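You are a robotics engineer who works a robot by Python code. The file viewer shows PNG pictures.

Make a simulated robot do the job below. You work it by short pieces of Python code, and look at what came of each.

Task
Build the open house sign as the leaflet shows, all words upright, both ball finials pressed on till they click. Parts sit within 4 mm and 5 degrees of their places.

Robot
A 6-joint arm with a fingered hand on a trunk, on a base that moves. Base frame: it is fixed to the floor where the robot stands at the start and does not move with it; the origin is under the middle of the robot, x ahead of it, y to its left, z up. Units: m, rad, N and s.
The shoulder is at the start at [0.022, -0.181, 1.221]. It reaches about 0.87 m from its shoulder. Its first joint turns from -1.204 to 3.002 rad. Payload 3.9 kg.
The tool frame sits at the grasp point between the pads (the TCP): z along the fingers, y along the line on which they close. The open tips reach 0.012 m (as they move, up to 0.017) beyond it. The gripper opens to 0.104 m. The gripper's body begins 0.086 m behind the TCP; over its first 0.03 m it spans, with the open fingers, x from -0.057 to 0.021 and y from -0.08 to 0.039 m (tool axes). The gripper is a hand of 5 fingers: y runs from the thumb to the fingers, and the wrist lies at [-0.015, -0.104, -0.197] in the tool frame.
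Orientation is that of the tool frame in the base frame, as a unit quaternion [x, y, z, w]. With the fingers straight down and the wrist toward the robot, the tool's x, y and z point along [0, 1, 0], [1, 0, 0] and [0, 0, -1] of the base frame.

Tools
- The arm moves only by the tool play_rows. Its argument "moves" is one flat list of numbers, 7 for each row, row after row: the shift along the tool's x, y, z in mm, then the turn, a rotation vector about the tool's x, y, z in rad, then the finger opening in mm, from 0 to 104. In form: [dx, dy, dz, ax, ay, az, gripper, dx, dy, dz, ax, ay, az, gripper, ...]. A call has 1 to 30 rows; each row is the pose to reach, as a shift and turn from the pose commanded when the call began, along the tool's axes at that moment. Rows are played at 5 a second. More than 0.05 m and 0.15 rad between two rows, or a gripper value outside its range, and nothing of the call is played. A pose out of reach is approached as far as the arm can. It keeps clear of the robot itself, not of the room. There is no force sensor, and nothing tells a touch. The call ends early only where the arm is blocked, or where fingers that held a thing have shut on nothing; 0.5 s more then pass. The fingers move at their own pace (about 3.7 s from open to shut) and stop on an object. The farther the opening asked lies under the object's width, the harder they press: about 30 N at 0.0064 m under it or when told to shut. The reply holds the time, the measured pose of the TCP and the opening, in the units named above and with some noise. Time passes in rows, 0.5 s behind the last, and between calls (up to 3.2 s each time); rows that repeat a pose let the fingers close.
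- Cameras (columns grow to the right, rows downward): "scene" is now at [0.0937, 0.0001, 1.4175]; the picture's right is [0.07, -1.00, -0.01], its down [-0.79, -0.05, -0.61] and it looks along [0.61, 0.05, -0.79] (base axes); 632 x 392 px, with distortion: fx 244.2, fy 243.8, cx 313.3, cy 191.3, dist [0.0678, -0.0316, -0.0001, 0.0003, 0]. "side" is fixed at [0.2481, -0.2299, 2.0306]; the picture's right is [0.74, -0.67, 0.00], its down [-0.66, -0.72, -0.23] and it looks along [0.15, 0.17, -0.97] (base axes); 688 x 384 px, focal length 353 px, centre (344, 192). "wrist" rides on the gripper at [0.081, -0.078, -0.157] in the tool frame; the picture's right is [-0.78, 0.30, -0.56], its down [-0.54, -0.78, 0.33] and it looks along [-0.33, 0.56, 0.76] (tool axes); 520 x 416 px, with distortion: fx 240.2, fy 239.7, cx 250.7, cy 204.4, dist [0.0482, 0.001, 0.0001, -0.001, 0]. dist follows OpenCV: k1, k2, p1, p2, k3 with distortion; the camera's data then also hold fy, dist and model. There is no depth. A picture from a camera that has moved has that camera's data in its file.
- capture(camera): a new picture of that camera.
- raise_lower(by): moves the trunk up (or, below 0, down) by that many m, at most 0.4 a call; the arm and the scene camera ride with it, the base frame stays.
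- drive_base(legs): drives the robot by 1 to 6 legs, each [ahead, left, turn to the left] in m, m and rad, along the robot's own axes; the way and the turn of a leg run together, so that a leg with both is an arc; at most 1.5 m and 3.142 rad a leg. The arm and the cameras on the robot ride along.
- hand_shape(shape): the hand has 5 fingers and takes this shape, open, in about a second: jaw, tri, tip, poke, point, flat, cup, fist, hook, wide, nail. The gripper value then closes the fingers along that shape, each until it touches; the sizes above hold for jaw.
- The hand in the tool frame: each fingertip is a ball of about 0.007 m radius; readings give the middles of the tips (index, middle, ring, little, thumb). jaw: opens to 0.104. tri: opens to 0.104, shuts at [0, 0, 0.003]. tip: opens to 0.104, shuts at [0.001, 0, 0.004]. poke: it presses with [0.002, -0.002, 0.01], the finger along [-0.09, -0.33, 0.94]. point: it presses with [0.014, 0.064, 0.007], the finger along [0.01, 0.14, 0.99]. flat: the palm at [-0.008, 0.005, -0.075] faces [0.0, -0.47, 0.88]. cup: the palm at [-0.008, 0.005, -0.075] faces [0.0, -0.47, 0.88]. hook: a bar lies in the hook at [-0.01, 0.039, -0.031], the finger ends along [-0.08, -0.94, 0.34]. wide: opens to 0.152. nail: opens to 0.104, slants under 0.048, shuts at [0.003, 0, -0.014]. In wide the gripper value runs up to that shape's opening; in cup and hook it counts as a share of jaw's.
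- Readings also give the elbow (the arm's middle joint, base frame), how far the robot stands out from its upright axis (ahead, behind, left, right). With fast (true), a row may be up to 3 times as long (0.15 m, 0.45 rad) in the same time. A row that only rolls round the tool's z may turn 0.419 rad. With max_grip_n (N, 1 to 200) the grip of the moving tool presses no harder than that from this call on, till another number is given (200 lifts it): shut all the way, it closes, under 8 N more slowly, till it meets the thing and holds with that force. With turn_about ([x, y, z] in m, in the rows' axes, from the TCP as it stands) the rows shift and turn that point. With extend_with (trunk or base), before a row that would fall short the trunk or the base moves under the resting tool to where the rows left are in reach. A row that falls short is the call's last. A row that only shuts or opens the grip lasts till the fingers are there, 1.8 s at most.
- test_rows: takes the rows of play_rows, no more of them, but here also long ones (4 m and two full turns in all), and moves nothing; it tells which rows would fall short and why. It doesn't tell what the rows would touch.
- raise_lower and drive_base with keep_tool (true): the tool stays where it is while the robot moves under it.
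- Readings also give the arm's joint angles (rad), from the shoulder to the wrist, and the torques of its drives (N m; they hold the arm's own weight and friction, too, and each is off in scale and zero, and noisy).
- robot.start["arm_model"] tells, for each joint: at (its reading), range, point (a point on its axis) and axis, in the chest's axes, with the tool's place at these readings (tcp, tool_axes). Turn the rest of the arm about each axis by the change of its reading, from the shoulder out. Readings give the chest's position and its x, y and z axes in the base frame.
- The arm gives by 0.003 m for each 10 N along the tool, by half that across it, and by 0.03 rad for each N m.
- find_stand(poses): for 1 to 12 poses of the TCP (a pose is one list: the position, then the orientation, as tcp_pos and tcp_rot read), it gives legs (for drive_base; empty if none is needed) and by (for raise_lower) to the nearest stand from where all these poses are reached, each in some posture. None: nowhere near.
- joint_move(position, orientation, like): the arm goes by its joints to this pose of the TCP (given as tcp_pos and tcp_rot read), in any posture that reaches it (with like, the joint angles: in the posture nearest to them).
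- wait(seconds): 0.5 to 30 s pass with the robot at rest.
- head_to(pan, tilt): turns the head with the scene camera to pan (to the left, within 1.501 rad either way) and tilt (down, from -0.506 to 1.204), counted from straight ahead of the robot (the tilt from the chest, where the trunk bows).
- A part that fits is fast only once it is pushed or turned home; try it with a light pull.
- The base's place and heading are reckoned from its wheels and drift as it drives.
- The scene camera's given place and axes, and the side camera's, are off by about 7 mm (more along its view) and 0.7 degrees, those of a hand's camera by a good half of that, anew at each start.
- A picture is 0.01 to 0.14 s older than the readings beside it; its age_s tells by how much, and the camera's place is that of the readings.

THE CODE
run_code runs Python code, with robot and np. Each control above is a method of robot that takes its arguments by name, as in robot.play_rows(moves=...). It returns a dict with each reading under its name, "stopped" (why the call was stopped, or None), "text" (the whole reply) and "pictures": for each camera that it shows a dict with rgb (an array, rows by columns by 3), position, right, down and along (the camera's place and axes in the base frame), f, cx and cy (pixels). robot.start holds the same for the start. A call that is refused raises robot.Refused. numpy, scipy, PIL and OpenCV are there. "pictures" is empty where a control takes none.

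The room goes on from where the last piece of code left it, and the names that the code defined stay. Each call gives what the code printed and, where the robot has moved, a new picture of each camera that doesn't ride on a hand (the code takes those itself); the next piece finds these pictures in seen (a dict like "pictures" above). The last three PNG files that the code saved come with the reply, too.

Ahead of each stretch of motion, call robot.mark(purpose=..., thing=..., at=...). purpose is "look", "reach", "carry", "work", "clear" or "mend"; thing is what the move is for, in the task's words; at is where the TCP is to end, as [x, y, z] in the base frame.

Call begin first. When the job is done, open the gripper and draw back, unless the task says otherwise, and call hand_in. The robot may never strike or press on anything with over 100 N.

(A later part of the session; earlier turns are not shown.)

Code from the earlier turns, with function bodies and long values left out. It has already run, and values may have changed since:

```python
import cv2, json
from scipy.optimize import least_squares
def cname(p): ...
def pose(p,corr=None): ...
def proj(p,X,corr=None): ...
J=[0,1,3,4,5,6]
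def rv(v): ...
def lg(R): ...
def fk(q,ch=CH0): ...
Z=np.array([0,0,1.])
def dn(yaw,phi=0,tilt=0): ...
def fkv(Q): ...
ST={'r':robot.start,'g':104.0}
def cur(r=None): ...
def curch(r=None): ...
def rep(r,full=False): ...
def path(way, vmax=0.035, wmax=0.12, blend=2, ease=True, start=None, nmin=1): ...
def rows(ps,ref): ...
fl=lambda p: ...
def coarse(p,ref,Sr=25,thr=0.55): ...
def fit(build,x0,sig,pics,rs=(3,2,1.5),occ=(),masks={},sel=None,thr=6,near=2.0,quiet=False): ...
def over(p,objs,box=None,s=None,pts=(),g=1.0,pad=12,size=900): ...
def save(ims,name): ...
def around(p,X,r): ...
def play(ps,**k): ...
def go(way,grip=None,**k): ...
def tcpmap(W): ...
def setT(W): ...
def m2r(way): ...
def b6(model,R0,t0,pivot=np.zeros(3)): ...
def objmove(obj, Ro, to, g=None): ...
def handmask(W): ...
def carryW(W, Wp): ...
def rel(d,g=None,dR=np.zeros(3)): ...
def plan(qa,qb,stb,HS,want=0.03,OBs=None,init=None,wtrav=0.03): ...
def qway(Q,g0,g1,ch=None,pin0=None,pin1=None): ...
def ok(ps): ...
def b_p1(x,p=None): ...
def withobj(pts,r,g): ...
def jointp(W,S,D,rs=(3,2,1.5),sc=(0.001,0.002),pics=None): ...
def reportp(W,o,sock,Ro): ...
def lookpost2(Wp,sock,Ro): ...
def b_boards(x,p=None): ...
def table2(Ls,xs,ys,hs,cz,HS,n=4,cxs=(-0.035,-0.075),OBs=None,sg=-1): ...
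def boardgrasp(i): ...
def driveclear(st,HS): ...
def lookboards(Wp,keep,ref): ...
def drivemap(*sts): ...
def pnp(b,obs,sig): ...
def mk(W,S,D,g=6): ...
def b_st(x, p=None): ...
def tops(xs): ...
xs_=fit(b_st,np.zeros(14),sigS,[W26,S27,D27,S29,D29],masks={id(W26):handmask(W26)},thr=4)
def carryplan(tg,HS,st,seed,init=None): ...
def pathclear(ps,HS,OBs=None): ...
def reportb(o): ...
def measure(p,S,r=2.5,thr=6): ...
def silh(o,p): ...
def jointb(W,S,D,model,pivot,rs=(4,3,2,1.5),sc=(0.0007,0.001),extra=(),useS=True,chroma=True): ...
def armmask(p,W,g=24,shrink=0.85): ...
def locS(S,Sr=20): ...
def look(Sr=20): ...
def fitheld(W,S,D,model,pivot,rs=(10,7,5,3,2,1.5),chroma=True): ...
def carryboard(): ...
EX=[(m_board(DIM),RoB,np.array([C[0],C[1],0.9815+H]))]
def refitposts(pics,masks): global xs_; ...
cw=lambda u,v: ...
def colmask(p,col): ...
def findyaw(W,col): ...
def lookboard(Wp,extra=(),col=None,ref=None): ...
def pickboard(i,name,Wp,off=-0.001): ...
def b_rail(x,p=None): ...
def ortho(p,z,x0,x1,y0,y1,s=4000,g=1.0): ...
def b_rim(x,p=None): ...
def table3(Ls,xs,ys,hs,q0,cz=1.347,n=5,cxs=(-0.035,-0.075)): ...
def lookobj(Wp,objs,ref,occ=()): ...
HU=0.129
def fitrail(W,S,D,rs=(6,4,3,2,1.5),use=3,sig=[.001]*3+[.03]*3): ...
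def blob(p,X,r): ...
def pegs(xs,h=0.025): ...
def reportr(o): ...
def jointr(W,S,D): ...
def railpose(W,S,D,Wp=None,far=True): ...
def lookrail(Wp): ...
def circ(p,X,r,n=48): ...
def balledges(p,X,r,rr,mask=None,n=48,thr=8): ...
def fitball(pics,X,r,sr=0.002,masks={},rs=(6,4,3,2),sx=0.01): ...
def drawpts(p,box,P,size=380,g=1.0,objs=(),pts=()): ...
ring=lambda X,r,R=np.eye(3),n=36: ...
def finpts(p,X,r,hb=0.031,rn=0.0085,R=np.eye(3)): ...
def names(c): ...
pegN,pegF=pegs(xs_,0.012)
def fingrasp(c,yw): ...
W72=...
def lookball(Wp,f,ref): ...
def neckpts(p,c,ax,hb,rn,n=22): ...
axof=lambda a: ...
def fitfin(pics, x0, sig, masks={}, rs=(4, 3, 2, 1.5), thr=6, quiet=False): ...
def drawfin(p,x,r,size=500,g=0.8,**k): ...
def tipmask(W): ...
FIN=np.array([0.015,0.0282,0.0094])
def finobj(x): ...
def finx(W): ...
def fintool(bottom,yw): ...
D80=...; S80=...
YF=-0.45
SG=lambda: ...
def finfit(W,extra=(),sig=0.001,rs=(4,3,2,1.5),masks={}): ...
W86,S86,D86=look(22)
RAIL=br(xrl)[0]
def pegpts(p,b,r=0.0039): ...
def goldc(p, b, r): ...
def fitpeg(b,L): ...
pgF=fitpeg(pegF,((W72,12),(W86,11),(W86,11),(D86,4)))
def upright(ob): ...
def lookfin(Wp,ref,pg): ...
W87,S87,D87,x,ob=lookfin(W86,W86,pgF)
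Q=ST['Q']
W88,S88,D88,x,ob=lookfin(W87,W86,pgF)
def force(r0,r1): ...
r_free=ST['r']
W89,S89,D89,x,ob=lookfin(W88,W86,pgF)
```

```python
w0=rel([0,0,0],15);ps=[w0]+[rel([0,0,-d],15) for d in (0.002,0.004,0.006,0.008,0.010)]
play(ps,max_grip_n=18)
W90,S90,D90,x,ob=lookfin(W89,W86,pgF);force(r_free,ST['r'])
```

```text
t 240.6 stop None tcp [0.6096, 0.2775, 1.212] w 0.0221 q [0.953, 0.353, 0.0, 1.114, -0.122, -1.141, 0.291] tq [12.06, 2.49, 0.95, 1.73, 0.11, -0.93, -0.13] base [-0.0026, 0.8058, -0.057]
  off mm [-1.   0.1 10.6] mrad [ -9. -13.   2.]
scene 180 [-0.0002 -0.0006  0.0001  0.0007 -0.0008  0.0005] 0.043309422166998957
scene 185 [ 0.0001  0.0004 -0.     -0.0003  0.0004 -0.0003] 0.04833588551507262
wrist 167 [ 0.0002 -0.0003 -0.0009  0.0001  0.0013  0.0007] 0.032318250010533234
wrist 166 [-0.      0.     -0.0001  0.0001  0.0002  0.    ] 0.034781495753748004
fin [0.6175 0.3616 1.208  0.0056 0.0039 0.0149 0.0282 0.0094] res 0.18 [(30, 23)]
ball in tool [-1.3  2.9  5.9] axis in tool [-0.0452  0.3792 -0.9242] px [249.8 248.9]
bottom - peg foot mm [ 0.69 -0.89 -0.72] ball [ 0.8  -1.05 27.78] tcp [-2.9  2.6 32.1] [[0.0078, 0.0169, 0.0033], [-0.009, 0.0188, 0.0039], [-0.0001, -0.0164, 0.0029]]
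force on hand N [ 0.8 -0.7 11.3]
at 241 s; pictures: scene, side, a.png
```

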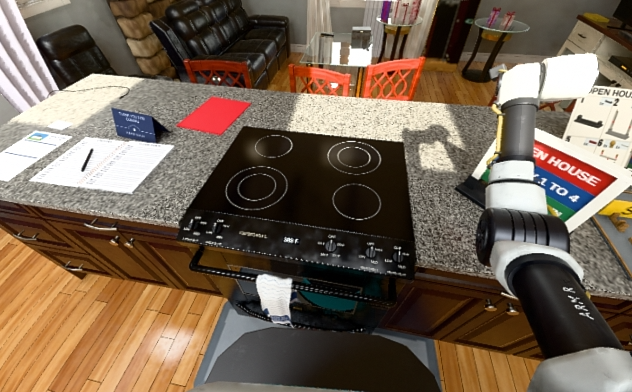

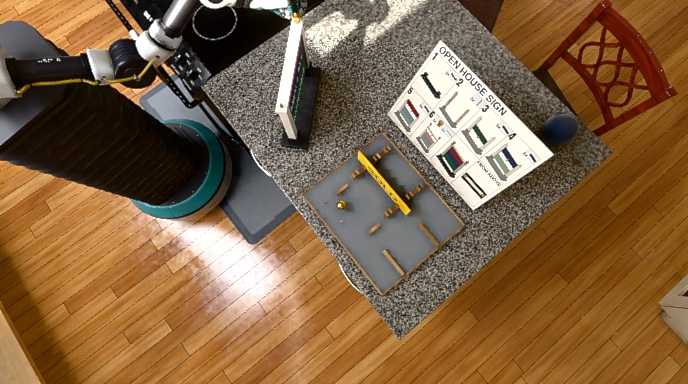

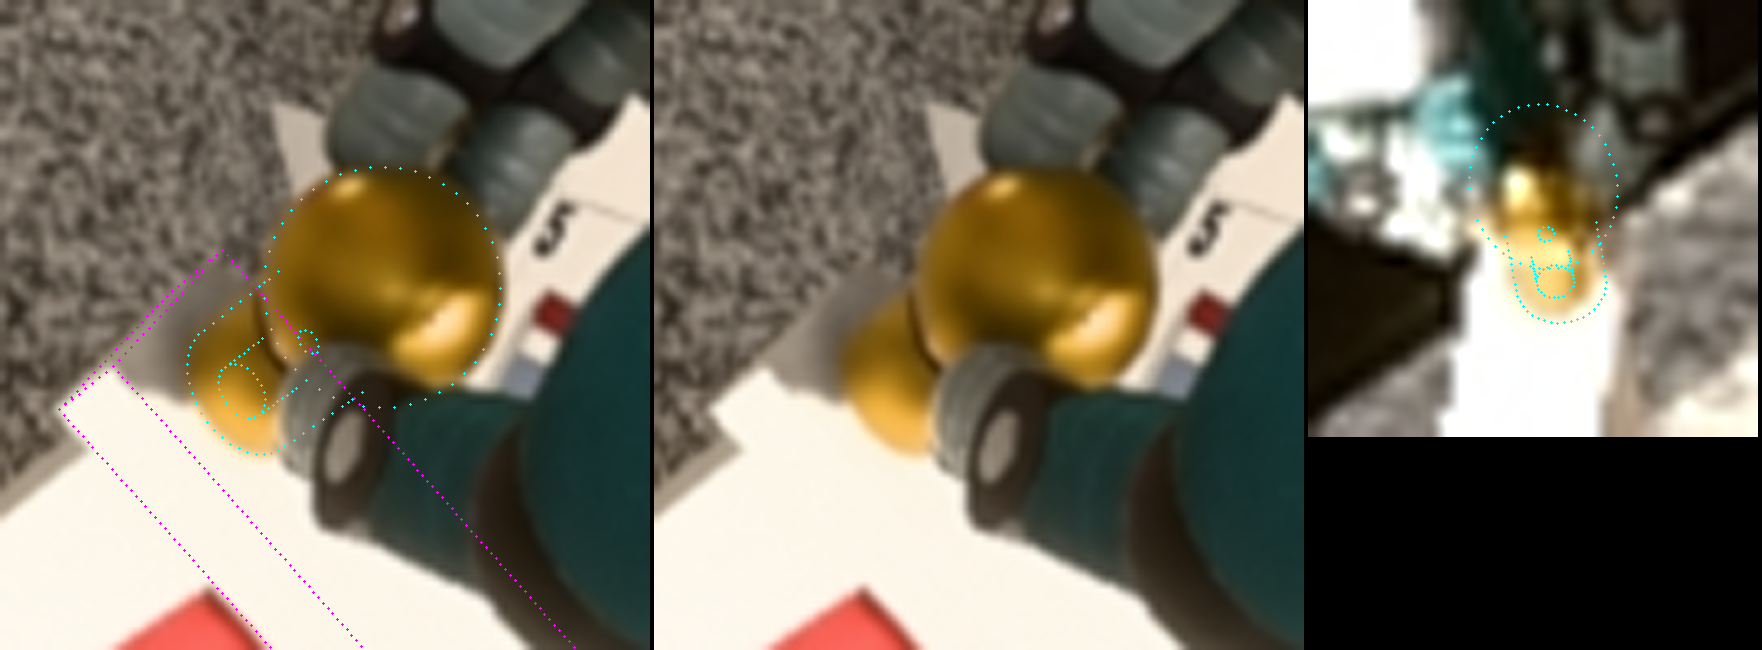

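```python
ps=[rel([0,0,-d],13) for d in (0.001,0.003,0.0055,0.008,0.010,0.0115)]
play(ps,max_grip_n=26)
W91,S91,D91,x,ob=lookfin(W90,W86,pgF);force(r_free,ST['r'])
def onaxis(W,x,pg):
    c=pose(W)[1];d=x[:3]-c;s=((pg-c)[:2]@d[:2])/(d[:2]@d[:2]);return ((c+s*d-pg)*1000).round(2)
print(onaxis(W91,x,pgF))
save([over(D,[],(283,4,311,32),size=450) for D in (D88,D89,D90,D91)],'b.png')
```

```text
clock: 242.5
tcp_pos: [0.6088, 0.278, 1.2108]
tcp_rot: [0.859, 0.472, 0.079, 0.183]
grip_width: 0.0195
shape: tri
fingertips: [[0.0099, 0.0166, 0.0034], [-0.0081, 0.0215, 0.0037], [-0.0255, -0.0043, -0.0652], [-0.0378, -0.0055, -0.0711], [0.0001, -0.0135, 0.0021]]
joint angles: [0.942, 0.354, 0.0, 1.108, -0.124, -1.112, 0.304]
joint torques: [4.37, -0.47, 0.95, -3.54, 1.34, -2.95, -0.38]
elbow: [0.2585, 0.488, 1.1861]
joints allow a turn about the tool's z of: [1.571, -1.571]
trunk travel left (down, up): [-0.448, 0.009]
robot x, y, heading: [-0.0026, 0.8058, -0.057]
stands out: [0.676, 0.301, 0.284, 0.531]
chest position: [-0.082, 0.8007, 1.3498]
chest axes: [[0.9979, -0.0537, 0.0373], [0.0537, 0.9986, 0.0007], [-0.0373, 0.0013, 0.9993]]
head pan, tilt: [0.07, 0.866]
t 242.5 stop None tcp [0.6088, 0.278, 1.2108] w 0.0195 q [0.942, 0.354, 0.0, 1.108, -0.124, -1.112, 0.304] tq [4.37, -0.47, 0.95, -3.54, 1.34, -2.95, -0.38] base [-0.0026, 0.8058, -0.057]
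  off mm [-1.8  0.6 20.9] mrad [-12. -30.   4.]
scene 186 [-0.     -0.0001  0.0001  0.0005 -0.0005  0.0007] 0.04878199768083391
scene 184 [ 0.0002  0.0004  0.0001 -0.0003  0.0004 -0.0001] 0.04726805119537403
wrist 168 [-0.0005 -0.0009  0.0004  0.0015  0.0003  0.    ] 0.02880992749769007
wrist 168 [ 0.      0.     -0.0001  0.      0.0001  0.    ] 0.03039367900443324
fin [ 0.619   0.361   1.2082  0.0018 -0.0019  0.0149  0.0282  0.0094] res 0.18 [(30, 24)]
ball in tool [-1.4  5.1  5. ] axis in tool [-0.0394  0.3911 -0.9195] px [251.3 246.4]
bottom - peg foot mm [ 2.4  -1.56 -0.5 ] ball [ 2.35 -1.61 28.  ] tcp [-2.9  2.8 30.6] [[0.0099, 0.0166, 0.0034], [-0.0081, 0.0215, 0.0037], [0.0001, -0.0135, 0.0021]]
force on hand N [ 1.1 -1.3 23.4]
[ 1.05  0.61 29.76]
at 242 s; pictures: scene, side, a.png, b.png
```

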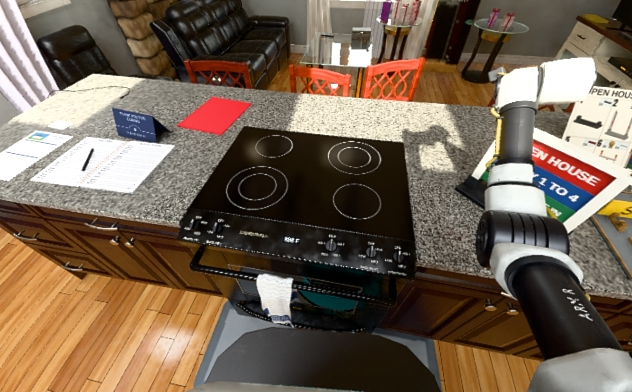

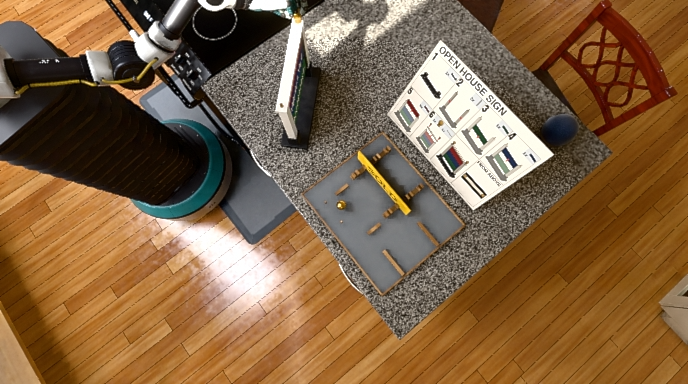

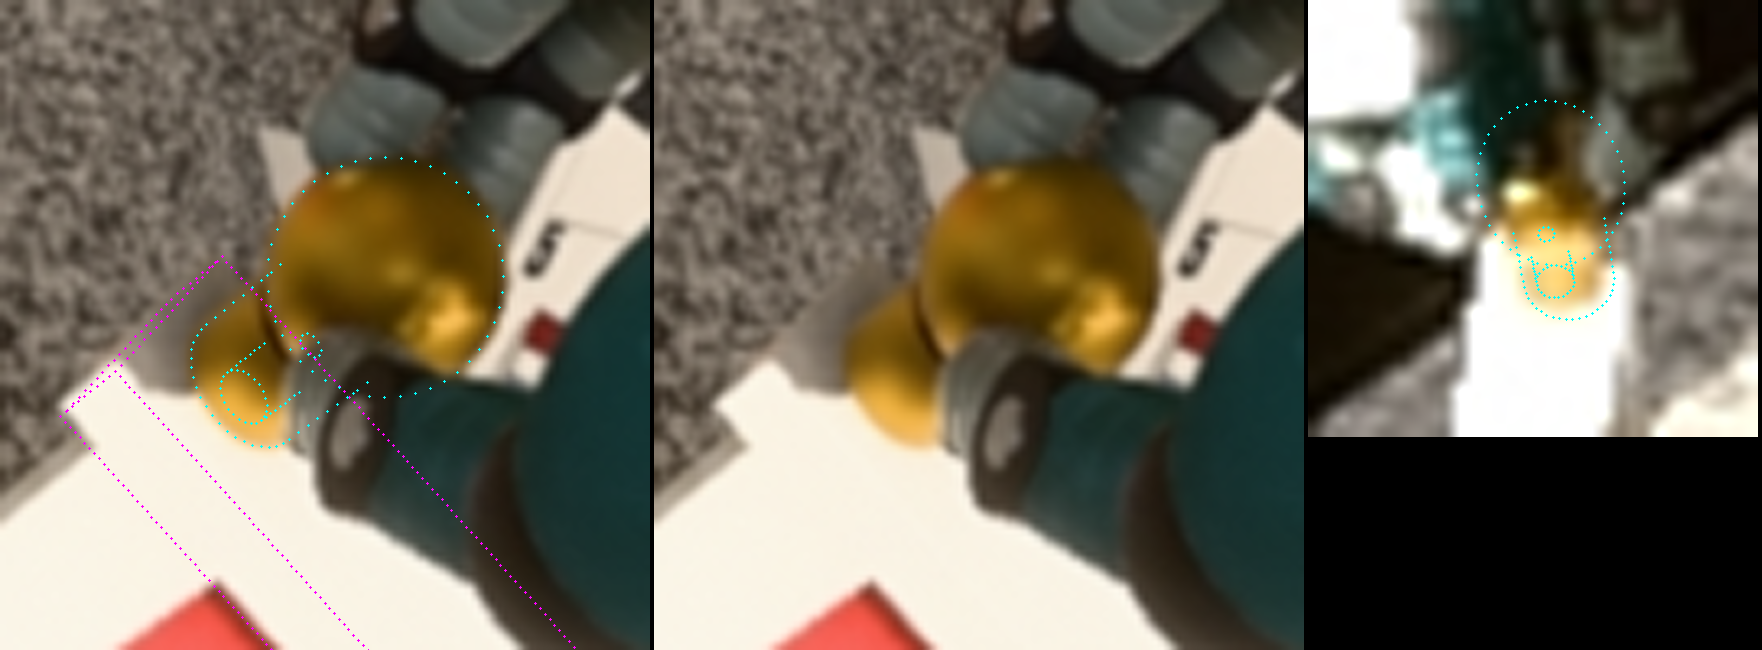

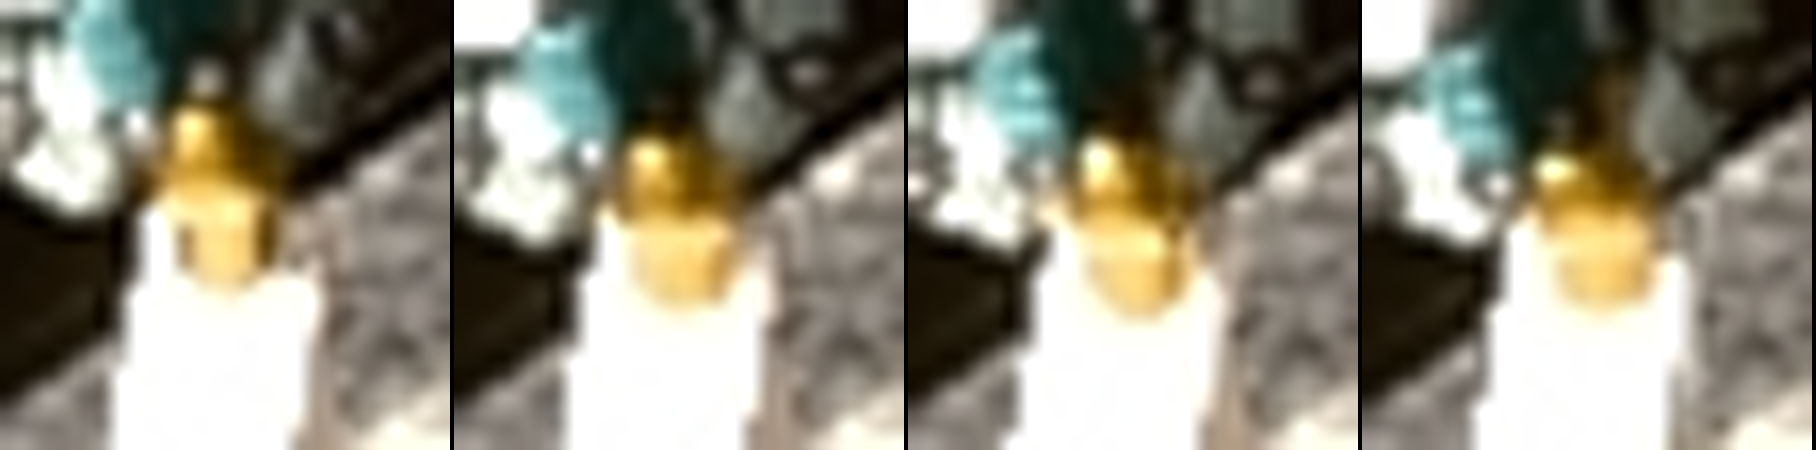

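```python
ST['cmd']=ps[-1][:2]
def play(ps,tol=0.012,**k):
    for i in range(0,len(ps),30):
        c=ps[i:i+30];r=robot.play_rows(moves=rows(c,ST['cmd']),**k);ST['cmd']=c[-1][:2];ST['g']=c[-1][2];ST['r']=r
        R,p=cur(r)
        if r['stopped'] or np.linalg.norm(p-c[-1][1])>tol:
            print(r['text']);ST['cmd']=(R,p);break
    rep(r);print('  off mm',((p-c[-1][1])*1000).round(1),'mrad',(lg(R@c[-1][0].T)*1000).round(0));return r
play([rel([0,0,d],16) for d in (0.003,0.007,0.011)],tol=0.04,max_grip_n=16);force(r_free,ST['r'])
if cur()[1][2]<1.2145:
    play([rel([0,0,d],19) for d in (0.004,0.008,0.011,0.014,0.016,0.018)],tol=0.04,max_grip_n=9);force(r_free,ST['r'])
W92,S92,D92,x,ob=lookfin(W91,W86,pgF);print(onaxis(W92,x,pgF))
save([over(D,[],(283,4,311,32),size=450) for D in (D88,D89,D91,D92)],'b.png');save([over(W92,b_st(xs_)+EX+[RAIL],(30,200,330,416),s=4)],'c.png')
```

```text
t 243.5 stop None tcp [0.6087, 0.2779, 1.2113] w 0.0213 q [0.953, 0.353, 0.0, 1.108, -0.12, -1.134, 0.295] tq [9.66, 2.09, 1.02, 0.19, 0.31, -1.59, -0.2] base [-0.0026, 0.8058, -0.057]
  off mm [-1.9  0.5 10.4] mrad [ -7. -16.   2.]
force on hand N [ 1.5 -0.5 14.7]
t 245.3 stop None tcp [0.6095, 0.2766, 1.2141] w 0.0197 q [0.974, 0.353, 0.0, 1.101, -0.119, -1.173, 0.283] tq [21.53, 4.22, 1.01, 6.9, -1.31, 1.06, -0.07] base [-0.0026, 0.8058, -0.057]
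  off mm [-1.1 -0.8 -4.8] mrad [ 6. 11. -0.]
force on hand N [ 1.9 -0.3 -1.9]
scene 184 [-0.0001 -0.0001  0.      0.0004 -0.0005  0.0001] 0.044465086749440275
scene 183 [ 0.0001 -0.0001 -0.0004  0.0001  0.0001 -0.0002] 0.04978581243182134
wrist 167 [-0.     -0.0006  0.001  -0.0017 -0.0014 -0.0002] 0.03357665949829425
wrist 169 [-0.      0.0001 -0.0001  0.0001  0.0002  0.0001] 0.03260380821431852
fin [0.6177 0.3604 1.2086 0.0204 0.0231 0.0148 0.0282 0.0095] res 0.21 [(31, 23)]
ball in tool [-1.1  3.   6.9] axis in tool [-0.0509  0.3776 -0.9246] px [249.  248.9]
bottom - peg foot mm [ 0.35 -1.62 -0.07] ball [ 1.01 -2.2  28.42] tcp [-3.   1.4 33.8] [[0.0091, 0.0174, 0.0039], [-0.0087, 0.0206, 0.0054], [0.0002, -0.0186, 0.0025]]
[-0.15 -0.08 30.23]
at 245 s; pictures: scene, side, a.png, b.png, c.png
```

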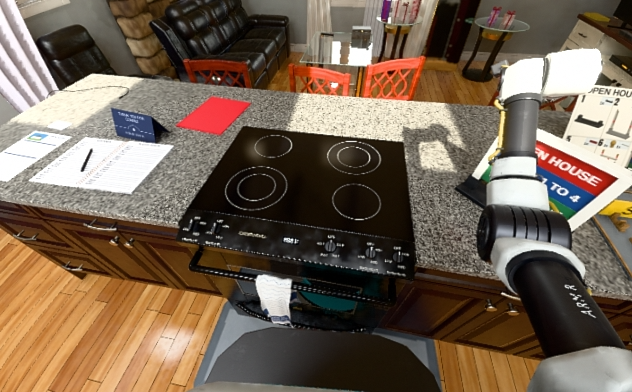

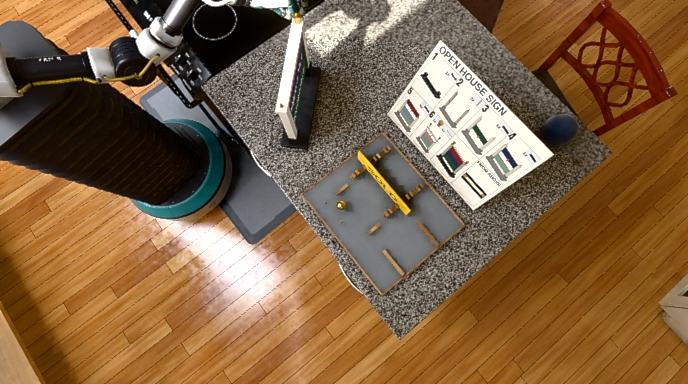

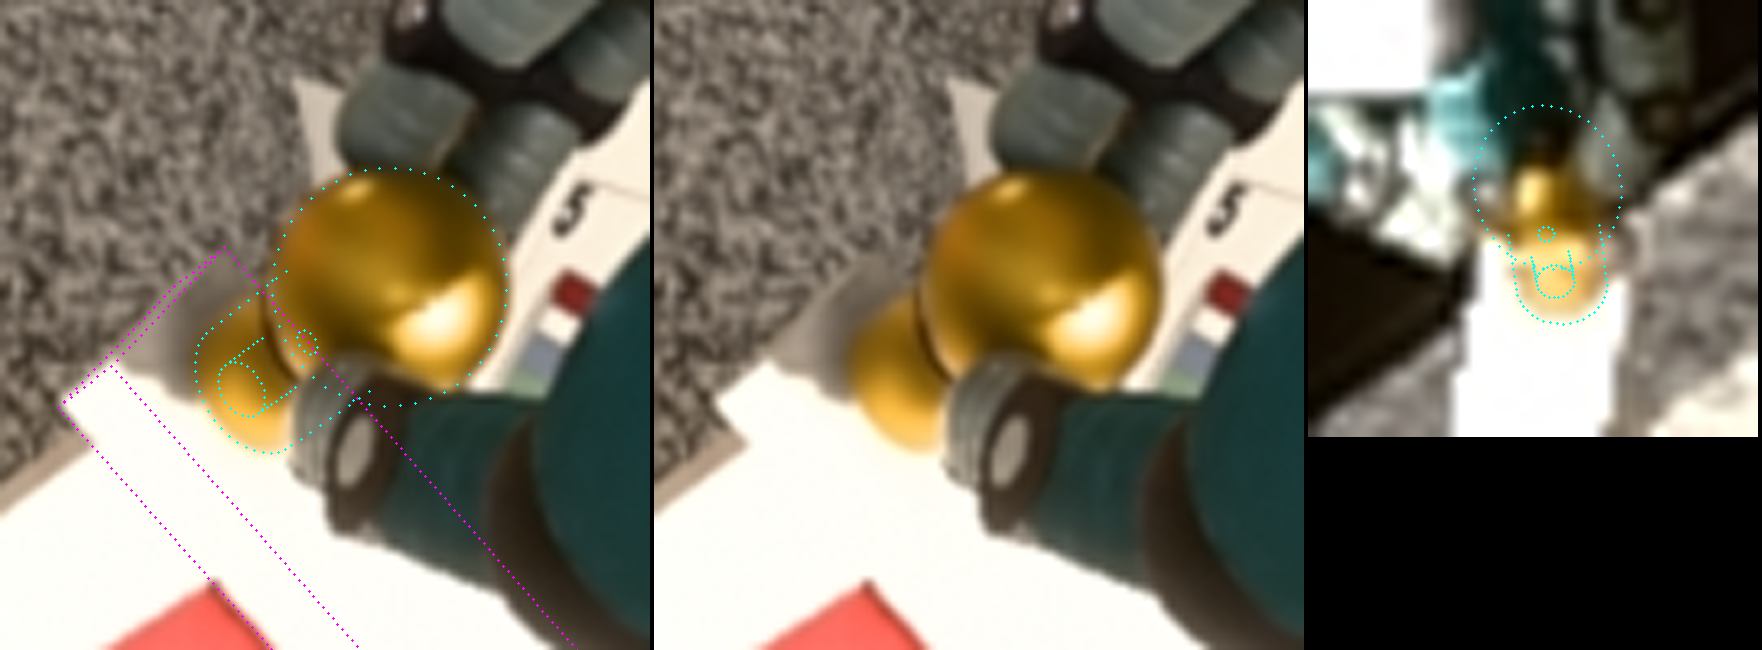

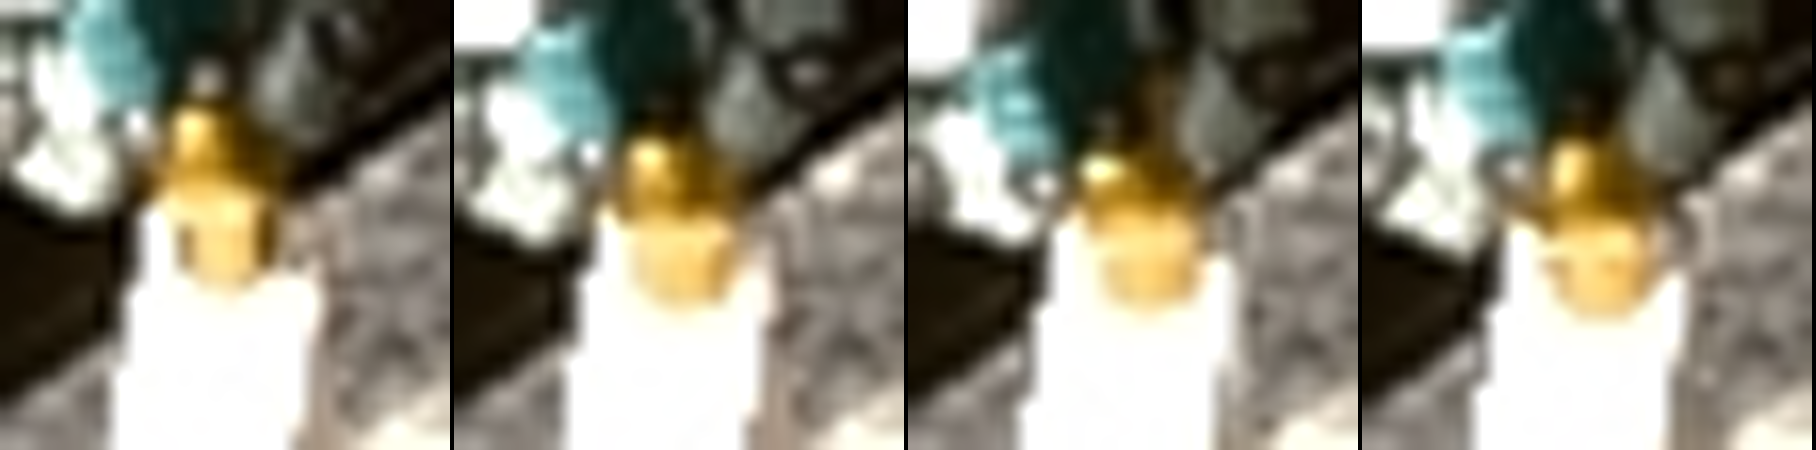

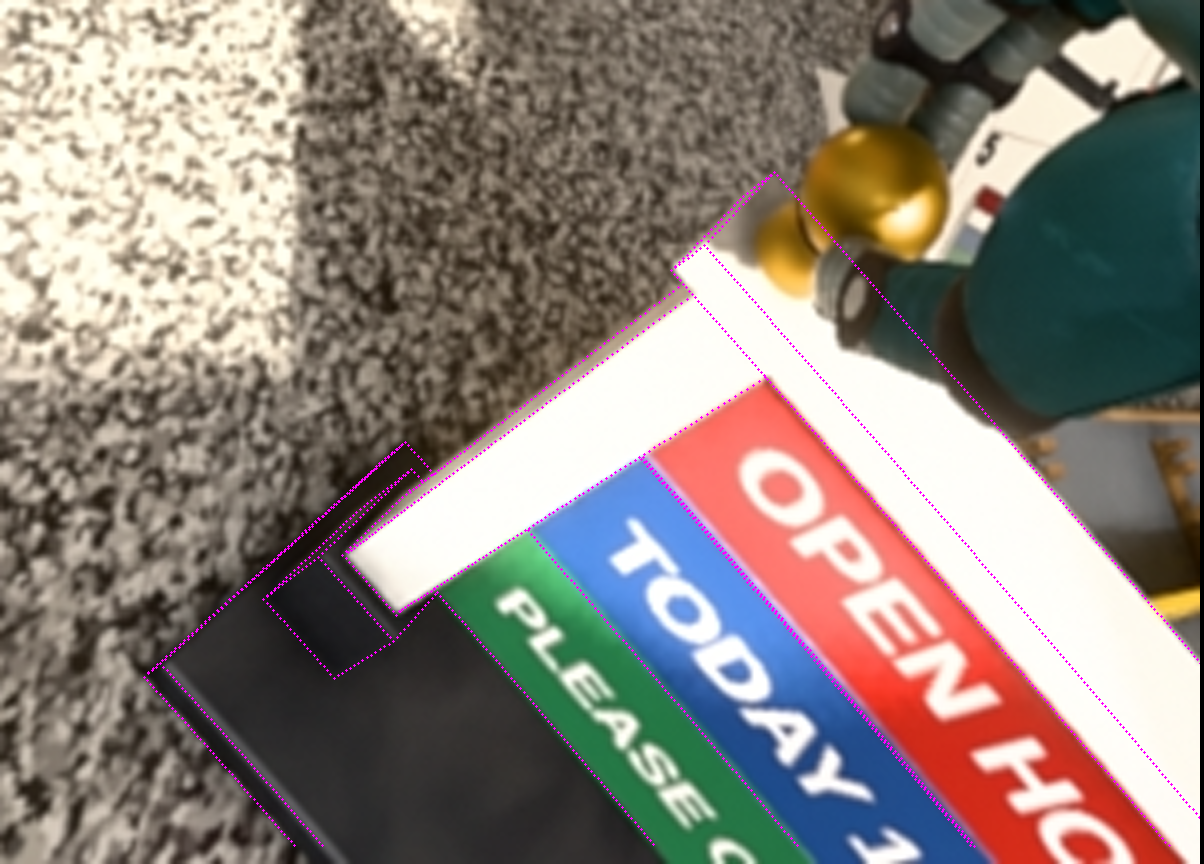

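```python
play([rel([0,0,d]) for d in (0.0015,0.003,0.0045)],tol=0.04);force(r_free,ST['r'])
W93,S93,D93,x,ob=lookfin(W92,W86,pgF);print(onaxis(W93,x,pgF))
save([over(D,[],(283,4,311,32),size=450) for D in (D88,D89,D92,D93)],'b.png');save([over(W93,b_st(xs_)+EX+[RAIL],(30,200,330,416),s=4)],'c.png')
```

```text
t 246.6 stop None tcp [0.6076, 0.2759, 1.2224] w 0.0179 q [0.99, 0.351, 0.0, 1.098, -0.12, -1.182, 0.276] tq [19.76, 3.67, 1.01, 5.83, -0.91, 0.76, -0.07] base [-0.0026, 0.8058, -0.057]
  off mm [-3.  -1.5 -1. ] mrad [ 2.  4. -1.]
force on hand N [ 0.9 -0.5  0.9]
scene 178 [-0.     -0.0001  0.0001  0.0005 -0.0004  0.0006] 0.040393992714413685
scene 184 [ 0.0001  0.     -0.0003  0.      0.0002 -0.0002] 0.04691171264060756
wrist 157 [ 0.0007  0.0013 -0.0008 -0.0017 -0.0014  0.0009] 0.026022009582944674
wrist 169 [-0.0001 -0.0001 -0.0001  0.0002  0.      0.0003] 0.024468688764841318
fin [ 0.6176  0.3604  1.217   0.0303 -0.0484  0.015   0.0282  0.0094] res 0.22 [(4, 20)]
ball in tool [-1.1  2.9  6.9] axis in tool [-0.0926  0.324  -0.9415] px [249. 249.]
bottom - peg foot mm [ 2.27 -1.38  8.39] ball [ 0.89 -2.25 36.84] tcp [-3.1  1.4 42.2] [[0.0078, 0.0155, 0.0029], [-0.008, 0.016, 0.0038], [-0.0003, -0.0134, 0.0018]]
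[-0.26 -0.14 38.64]
at 247 s; pictures: scene, side, a.png, b.png, c.png
```

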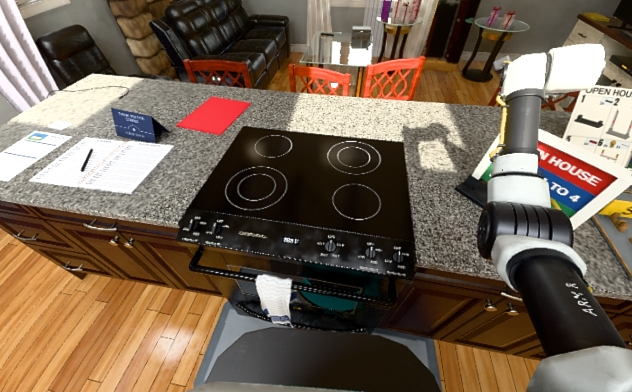

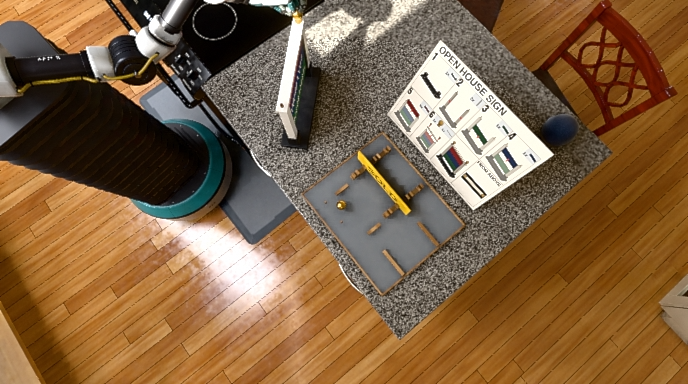

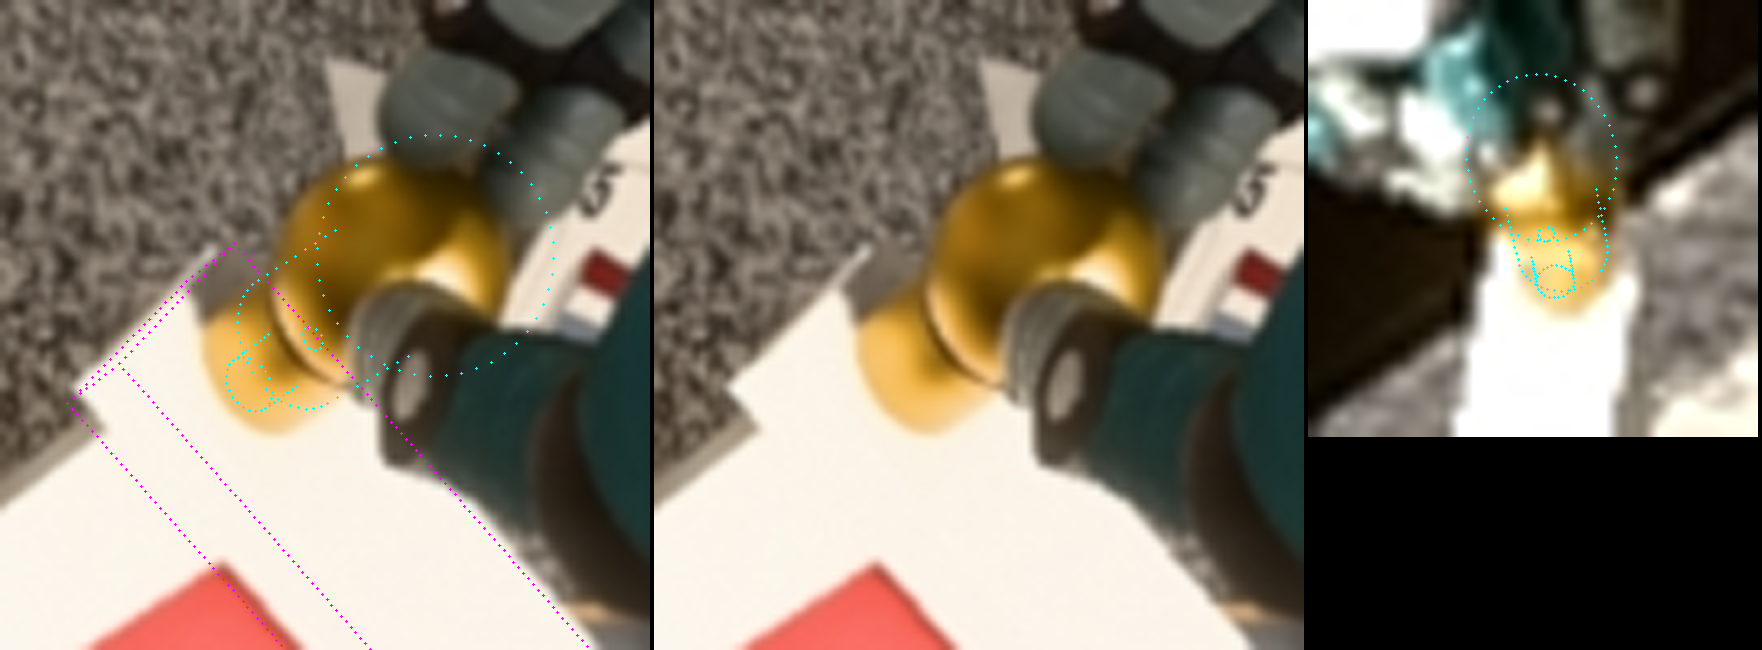

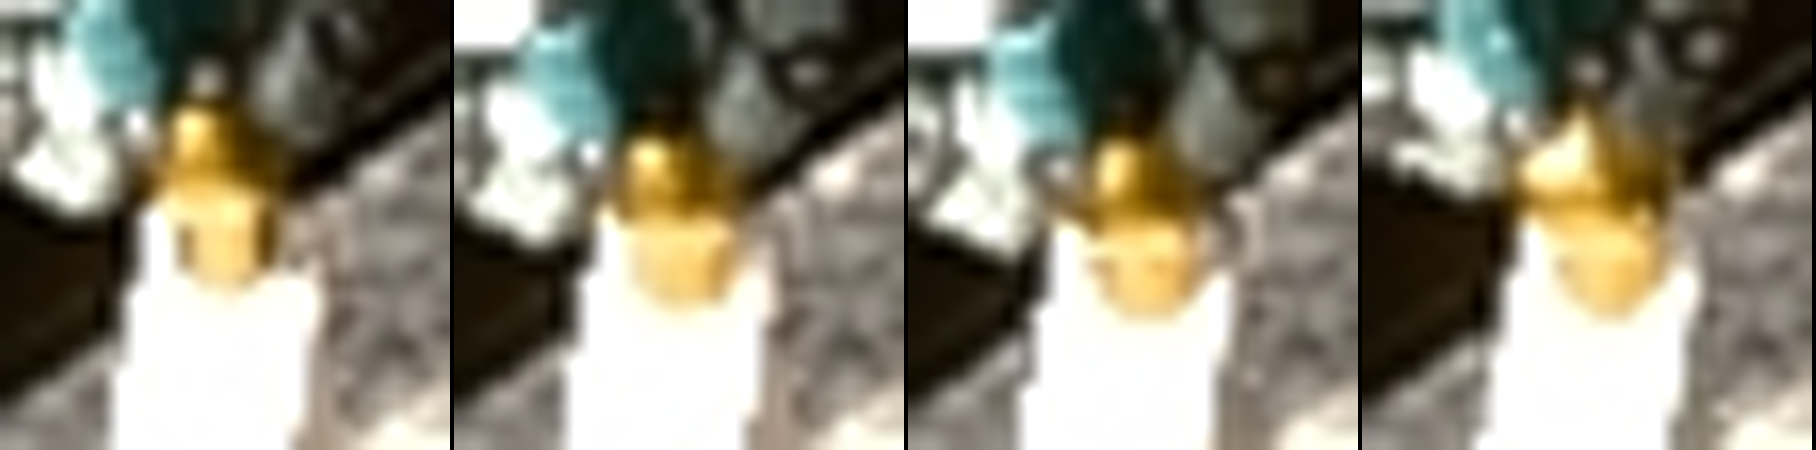

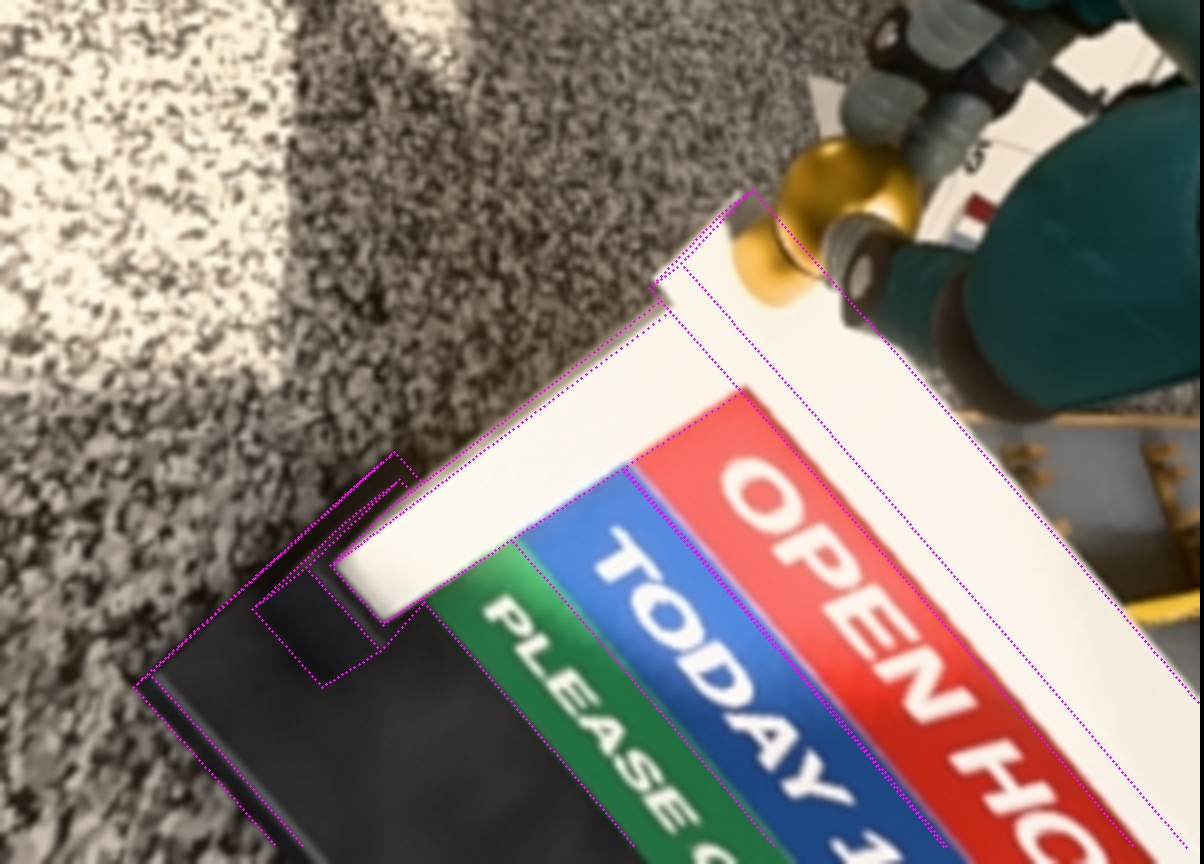

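```python
def finmask(W,x):
    m=handmask(W)|tipmask(W)
    cv2.fillConvexPoly(m,cv2.convexHull(proj(W,np.vstack([circ(W,x[:3],0.018),ring(x[:3]-0.03*Z,0.012)])).astype(np.int32)),1);return m
def gap(W,x0,s=1,show=None):
    x=fitfin([W],x0,[.0015]*3+[.02]*2+[1e-4,1e-5,1e-4],{id(W):tipmask(W)},rs=(5,4,3,2,1.5),quiet=True)
    b=b6(silh(RAIL,W),RAIL[1],RAIL[2],np.array([s*HU,0,0]))
    y=fit(b,np.zeros(6),[.002,.002,.0002,.002,.002,.01],[W],masks={id(W):finmask(W,x)},quiet=True);o=b(y)[0];hole=o[2]+o[1]@[s*HU,0,0]
    print('rail shift',(y*1000).round(1),'ball over hole',onaxis(W,x,hole),'tilt',x[3:5].round(3));return drawpts(W,around(W,hole+[0,0,0.012],45),np.vstack([ring(hole,0.0047),circ(W,x[:3],x[5]),neckpts(W,x[:3],axof(x[3:5]),x[6],x[7])[0]]),size=470,objs=[o])
ims=[gap(W,np.r_[pgF+[0.0005,-0.0005,z],0,0,FIN]) for W,z in ((W86,0.0726),(W87,0.0465),(W88,0.0345),(W89,0.029),(W90,0.029),(W91,0.029),(W92,0.029),(W93,0.029))]
save(ims[:4],'a.png');save(ims[4:],'b.png')
```

```text
rail shift [-0.  -0.4 -0.1  0.7 -0.1  0.5] ball over hole [ 2.66  1.31 70.3 ] tilt [-0.022  0.048]
rail shift [ 0.1 -0.4 -0.1  1.4 -0.5  1.5] ball over hole [ 0.85  0.47 44.43] tilt [0.008 0.018]
rail shift [ 0.2  0.1 -0.1  1.4 -0.7  2.3] ball over hole [ 1.45  0.8  33.91] tilt [0.003 0.018]
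rail shift [ 0.1  0.5 -0.1  1.2 -0.5  4.4] ball over hole [ 0.95  0.53 28.85] tilt [0.002 0.008]
rail shift [-0.1  0.7 -0.1  1.2 -0.4  4.7] ball over hole [ 0.96  0.54 28.4 ] tilt [0.008 0.007]
rail shift [ 1.6 -0.1 -0.1  1.5 -0.5  0.9] ball over hole [ 0.99  0.58 28.24] tilt [0.001 0.001]
rail shift [ 0.6 -0.2 -0.1  1.5 -0.7  0.6] ball over hole [ 0.43  0.23 28.55] tilt [0.    0.003]
rail shift [ 2.1 -1.3 -0.1  2.  -0.8 -1.7] ball over hole [ 0.67  0.37 28.01] tilt [-0.011 -0.012]
at 247 s; pictures: a.png, b.png
```

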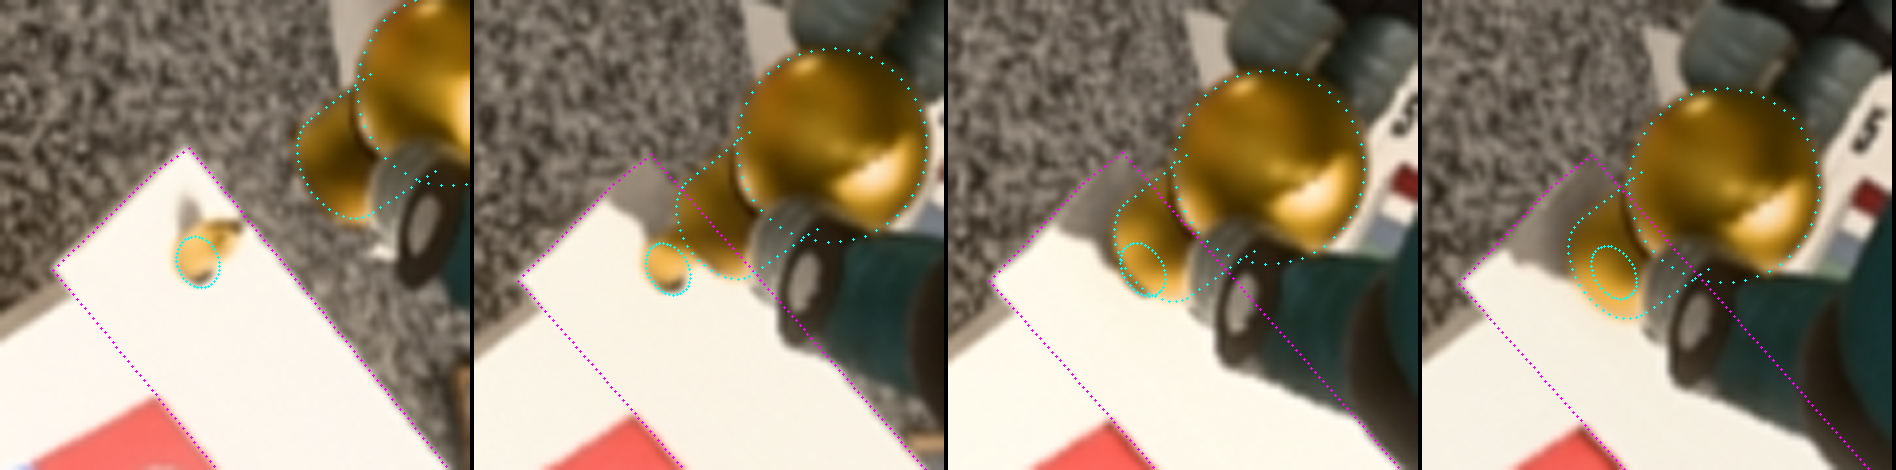

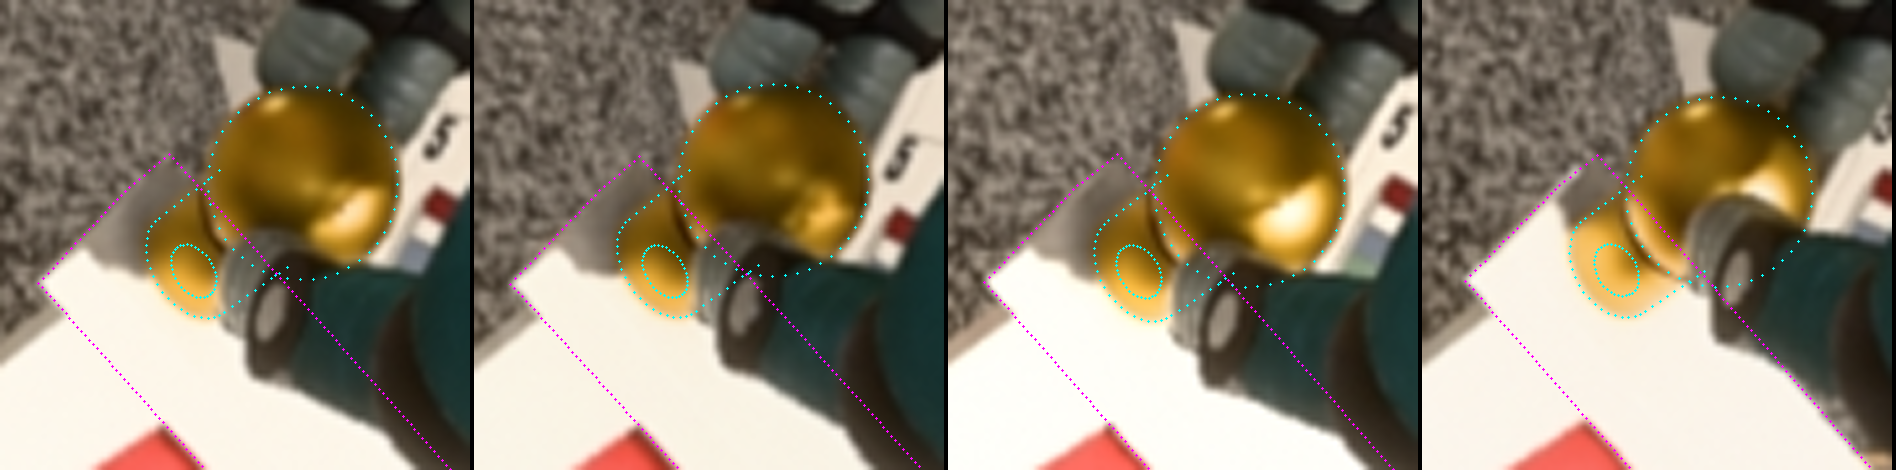

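```python
setT(W93);ballF=pgF+[0.0003,-0.0003,0.029]
def underball(c,yw,d=0.0035): R=dn(yw,0.0,-0.10);return R,np.array(c)-R@[0,0.0003,-d]
Ru,pu=underball(ballF,YF)
w=rel([0,0,0],36);g_=ST['g'];ST['g']=36;ps=[w]+path(m2r([(Ru,pu-[0,0,0.001],36)]),start=w[:2],vmax=0.005,wmax=0.08);ST['g']=g_
def lookseated(Wp,ref,c,s):
    W,S,D=look(10);carryW(W,Wp);coarse(W,ref,10);coarse(W,ref,5)
    x=fitfin([W],np.r_[c,0,0,FIN],[.002,.002,.0003]+[.02]*2+[1e-4,1e-5,1e-4],{id(W):tipmask(W)},rs=(5,4,3,2,1.5),quiet=True);R,t=tcpmap(W)
    print('ball-c',((x[:3]-c)*1000).round(1),'in tool',(R.T@(x[:3]-t)*1000).round(1),'px',proj(W,x[:3])[0].round(1),'tcp-c',((t-c)*1000).round(1),[ST['r']['fingertips'][i] for i in (0,1,4)])
    im=gap(W,x,s);save([im,over(W,[RAIL],around(W,c-[0,0,0.016],45),size=470),over(W,b_st(xs_)+EX+[RAIL],(0,150,400,416),size=700),over(D,[],around(D,c-[0,0,0.016],14),size=280)],'a.png');return W,S,D,x
if ok(ps):
    play(ps);W94,S94,D94,x=lookseated(W93,W86,ballF,1);r_free=ST['r']
```

```text
tcp in map [0.6136 0.364  1.2224] cmd-map mm [ -3.  -86.5   1. ] mrad [ -4.   -6.6 -96.6]
7 every row is in reach
t 250.0 stop None tcp [0.6123, 0.2768, 1.2051] w 0.0356 q [1.222, 0.351, 0.0, 0.726, -0.033, -1.253, 0.197] tq [21.98, 2.23, 0.98, 6.82, -1.06, 0.87, -0.12] base [-0.0026, 0.8058, -0.057]
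  off mm [-1.7  1.5 -0.6] mrad [-1. -2. -0.]
scene 207 [ 0.0001  0.0008  0.0006 -0.0001  0.0002  0.    ] 0.03912494853702242
scene 210 [ 0.0001  0.     -0.0001 -0.0001  0.0001 -0.0001] 0.04002951408241984
wrist 156 [-0.0014  0.0005  0.001   0.0021  0.002  -0.0029] 0.027629915483089462
wrist 159 [-0.      0.0001 -0.0003  0.0002  0.0003 -0.    ] 0.027557671959428376
ball-c [ 0.2 -0.5 -0. ] in tool [-1.9  2.2 -4.5] px [257.4 247.5] tcp-c [-0.5  1.9 -4.7] [[0.0077, 0.0243, 0.0032], [-0.0079, 0.0249, 0.0047], [-0.0002, -0.0263, 0.0027]]
rail shift [ 0.8  0.3 -0.1  1.1 -0.7  0.2] ball over hole [ 0.46  0.19 29.1 ] tilt [0.017 0.009]
at 250 s; pictures: scene, side, a.png
```

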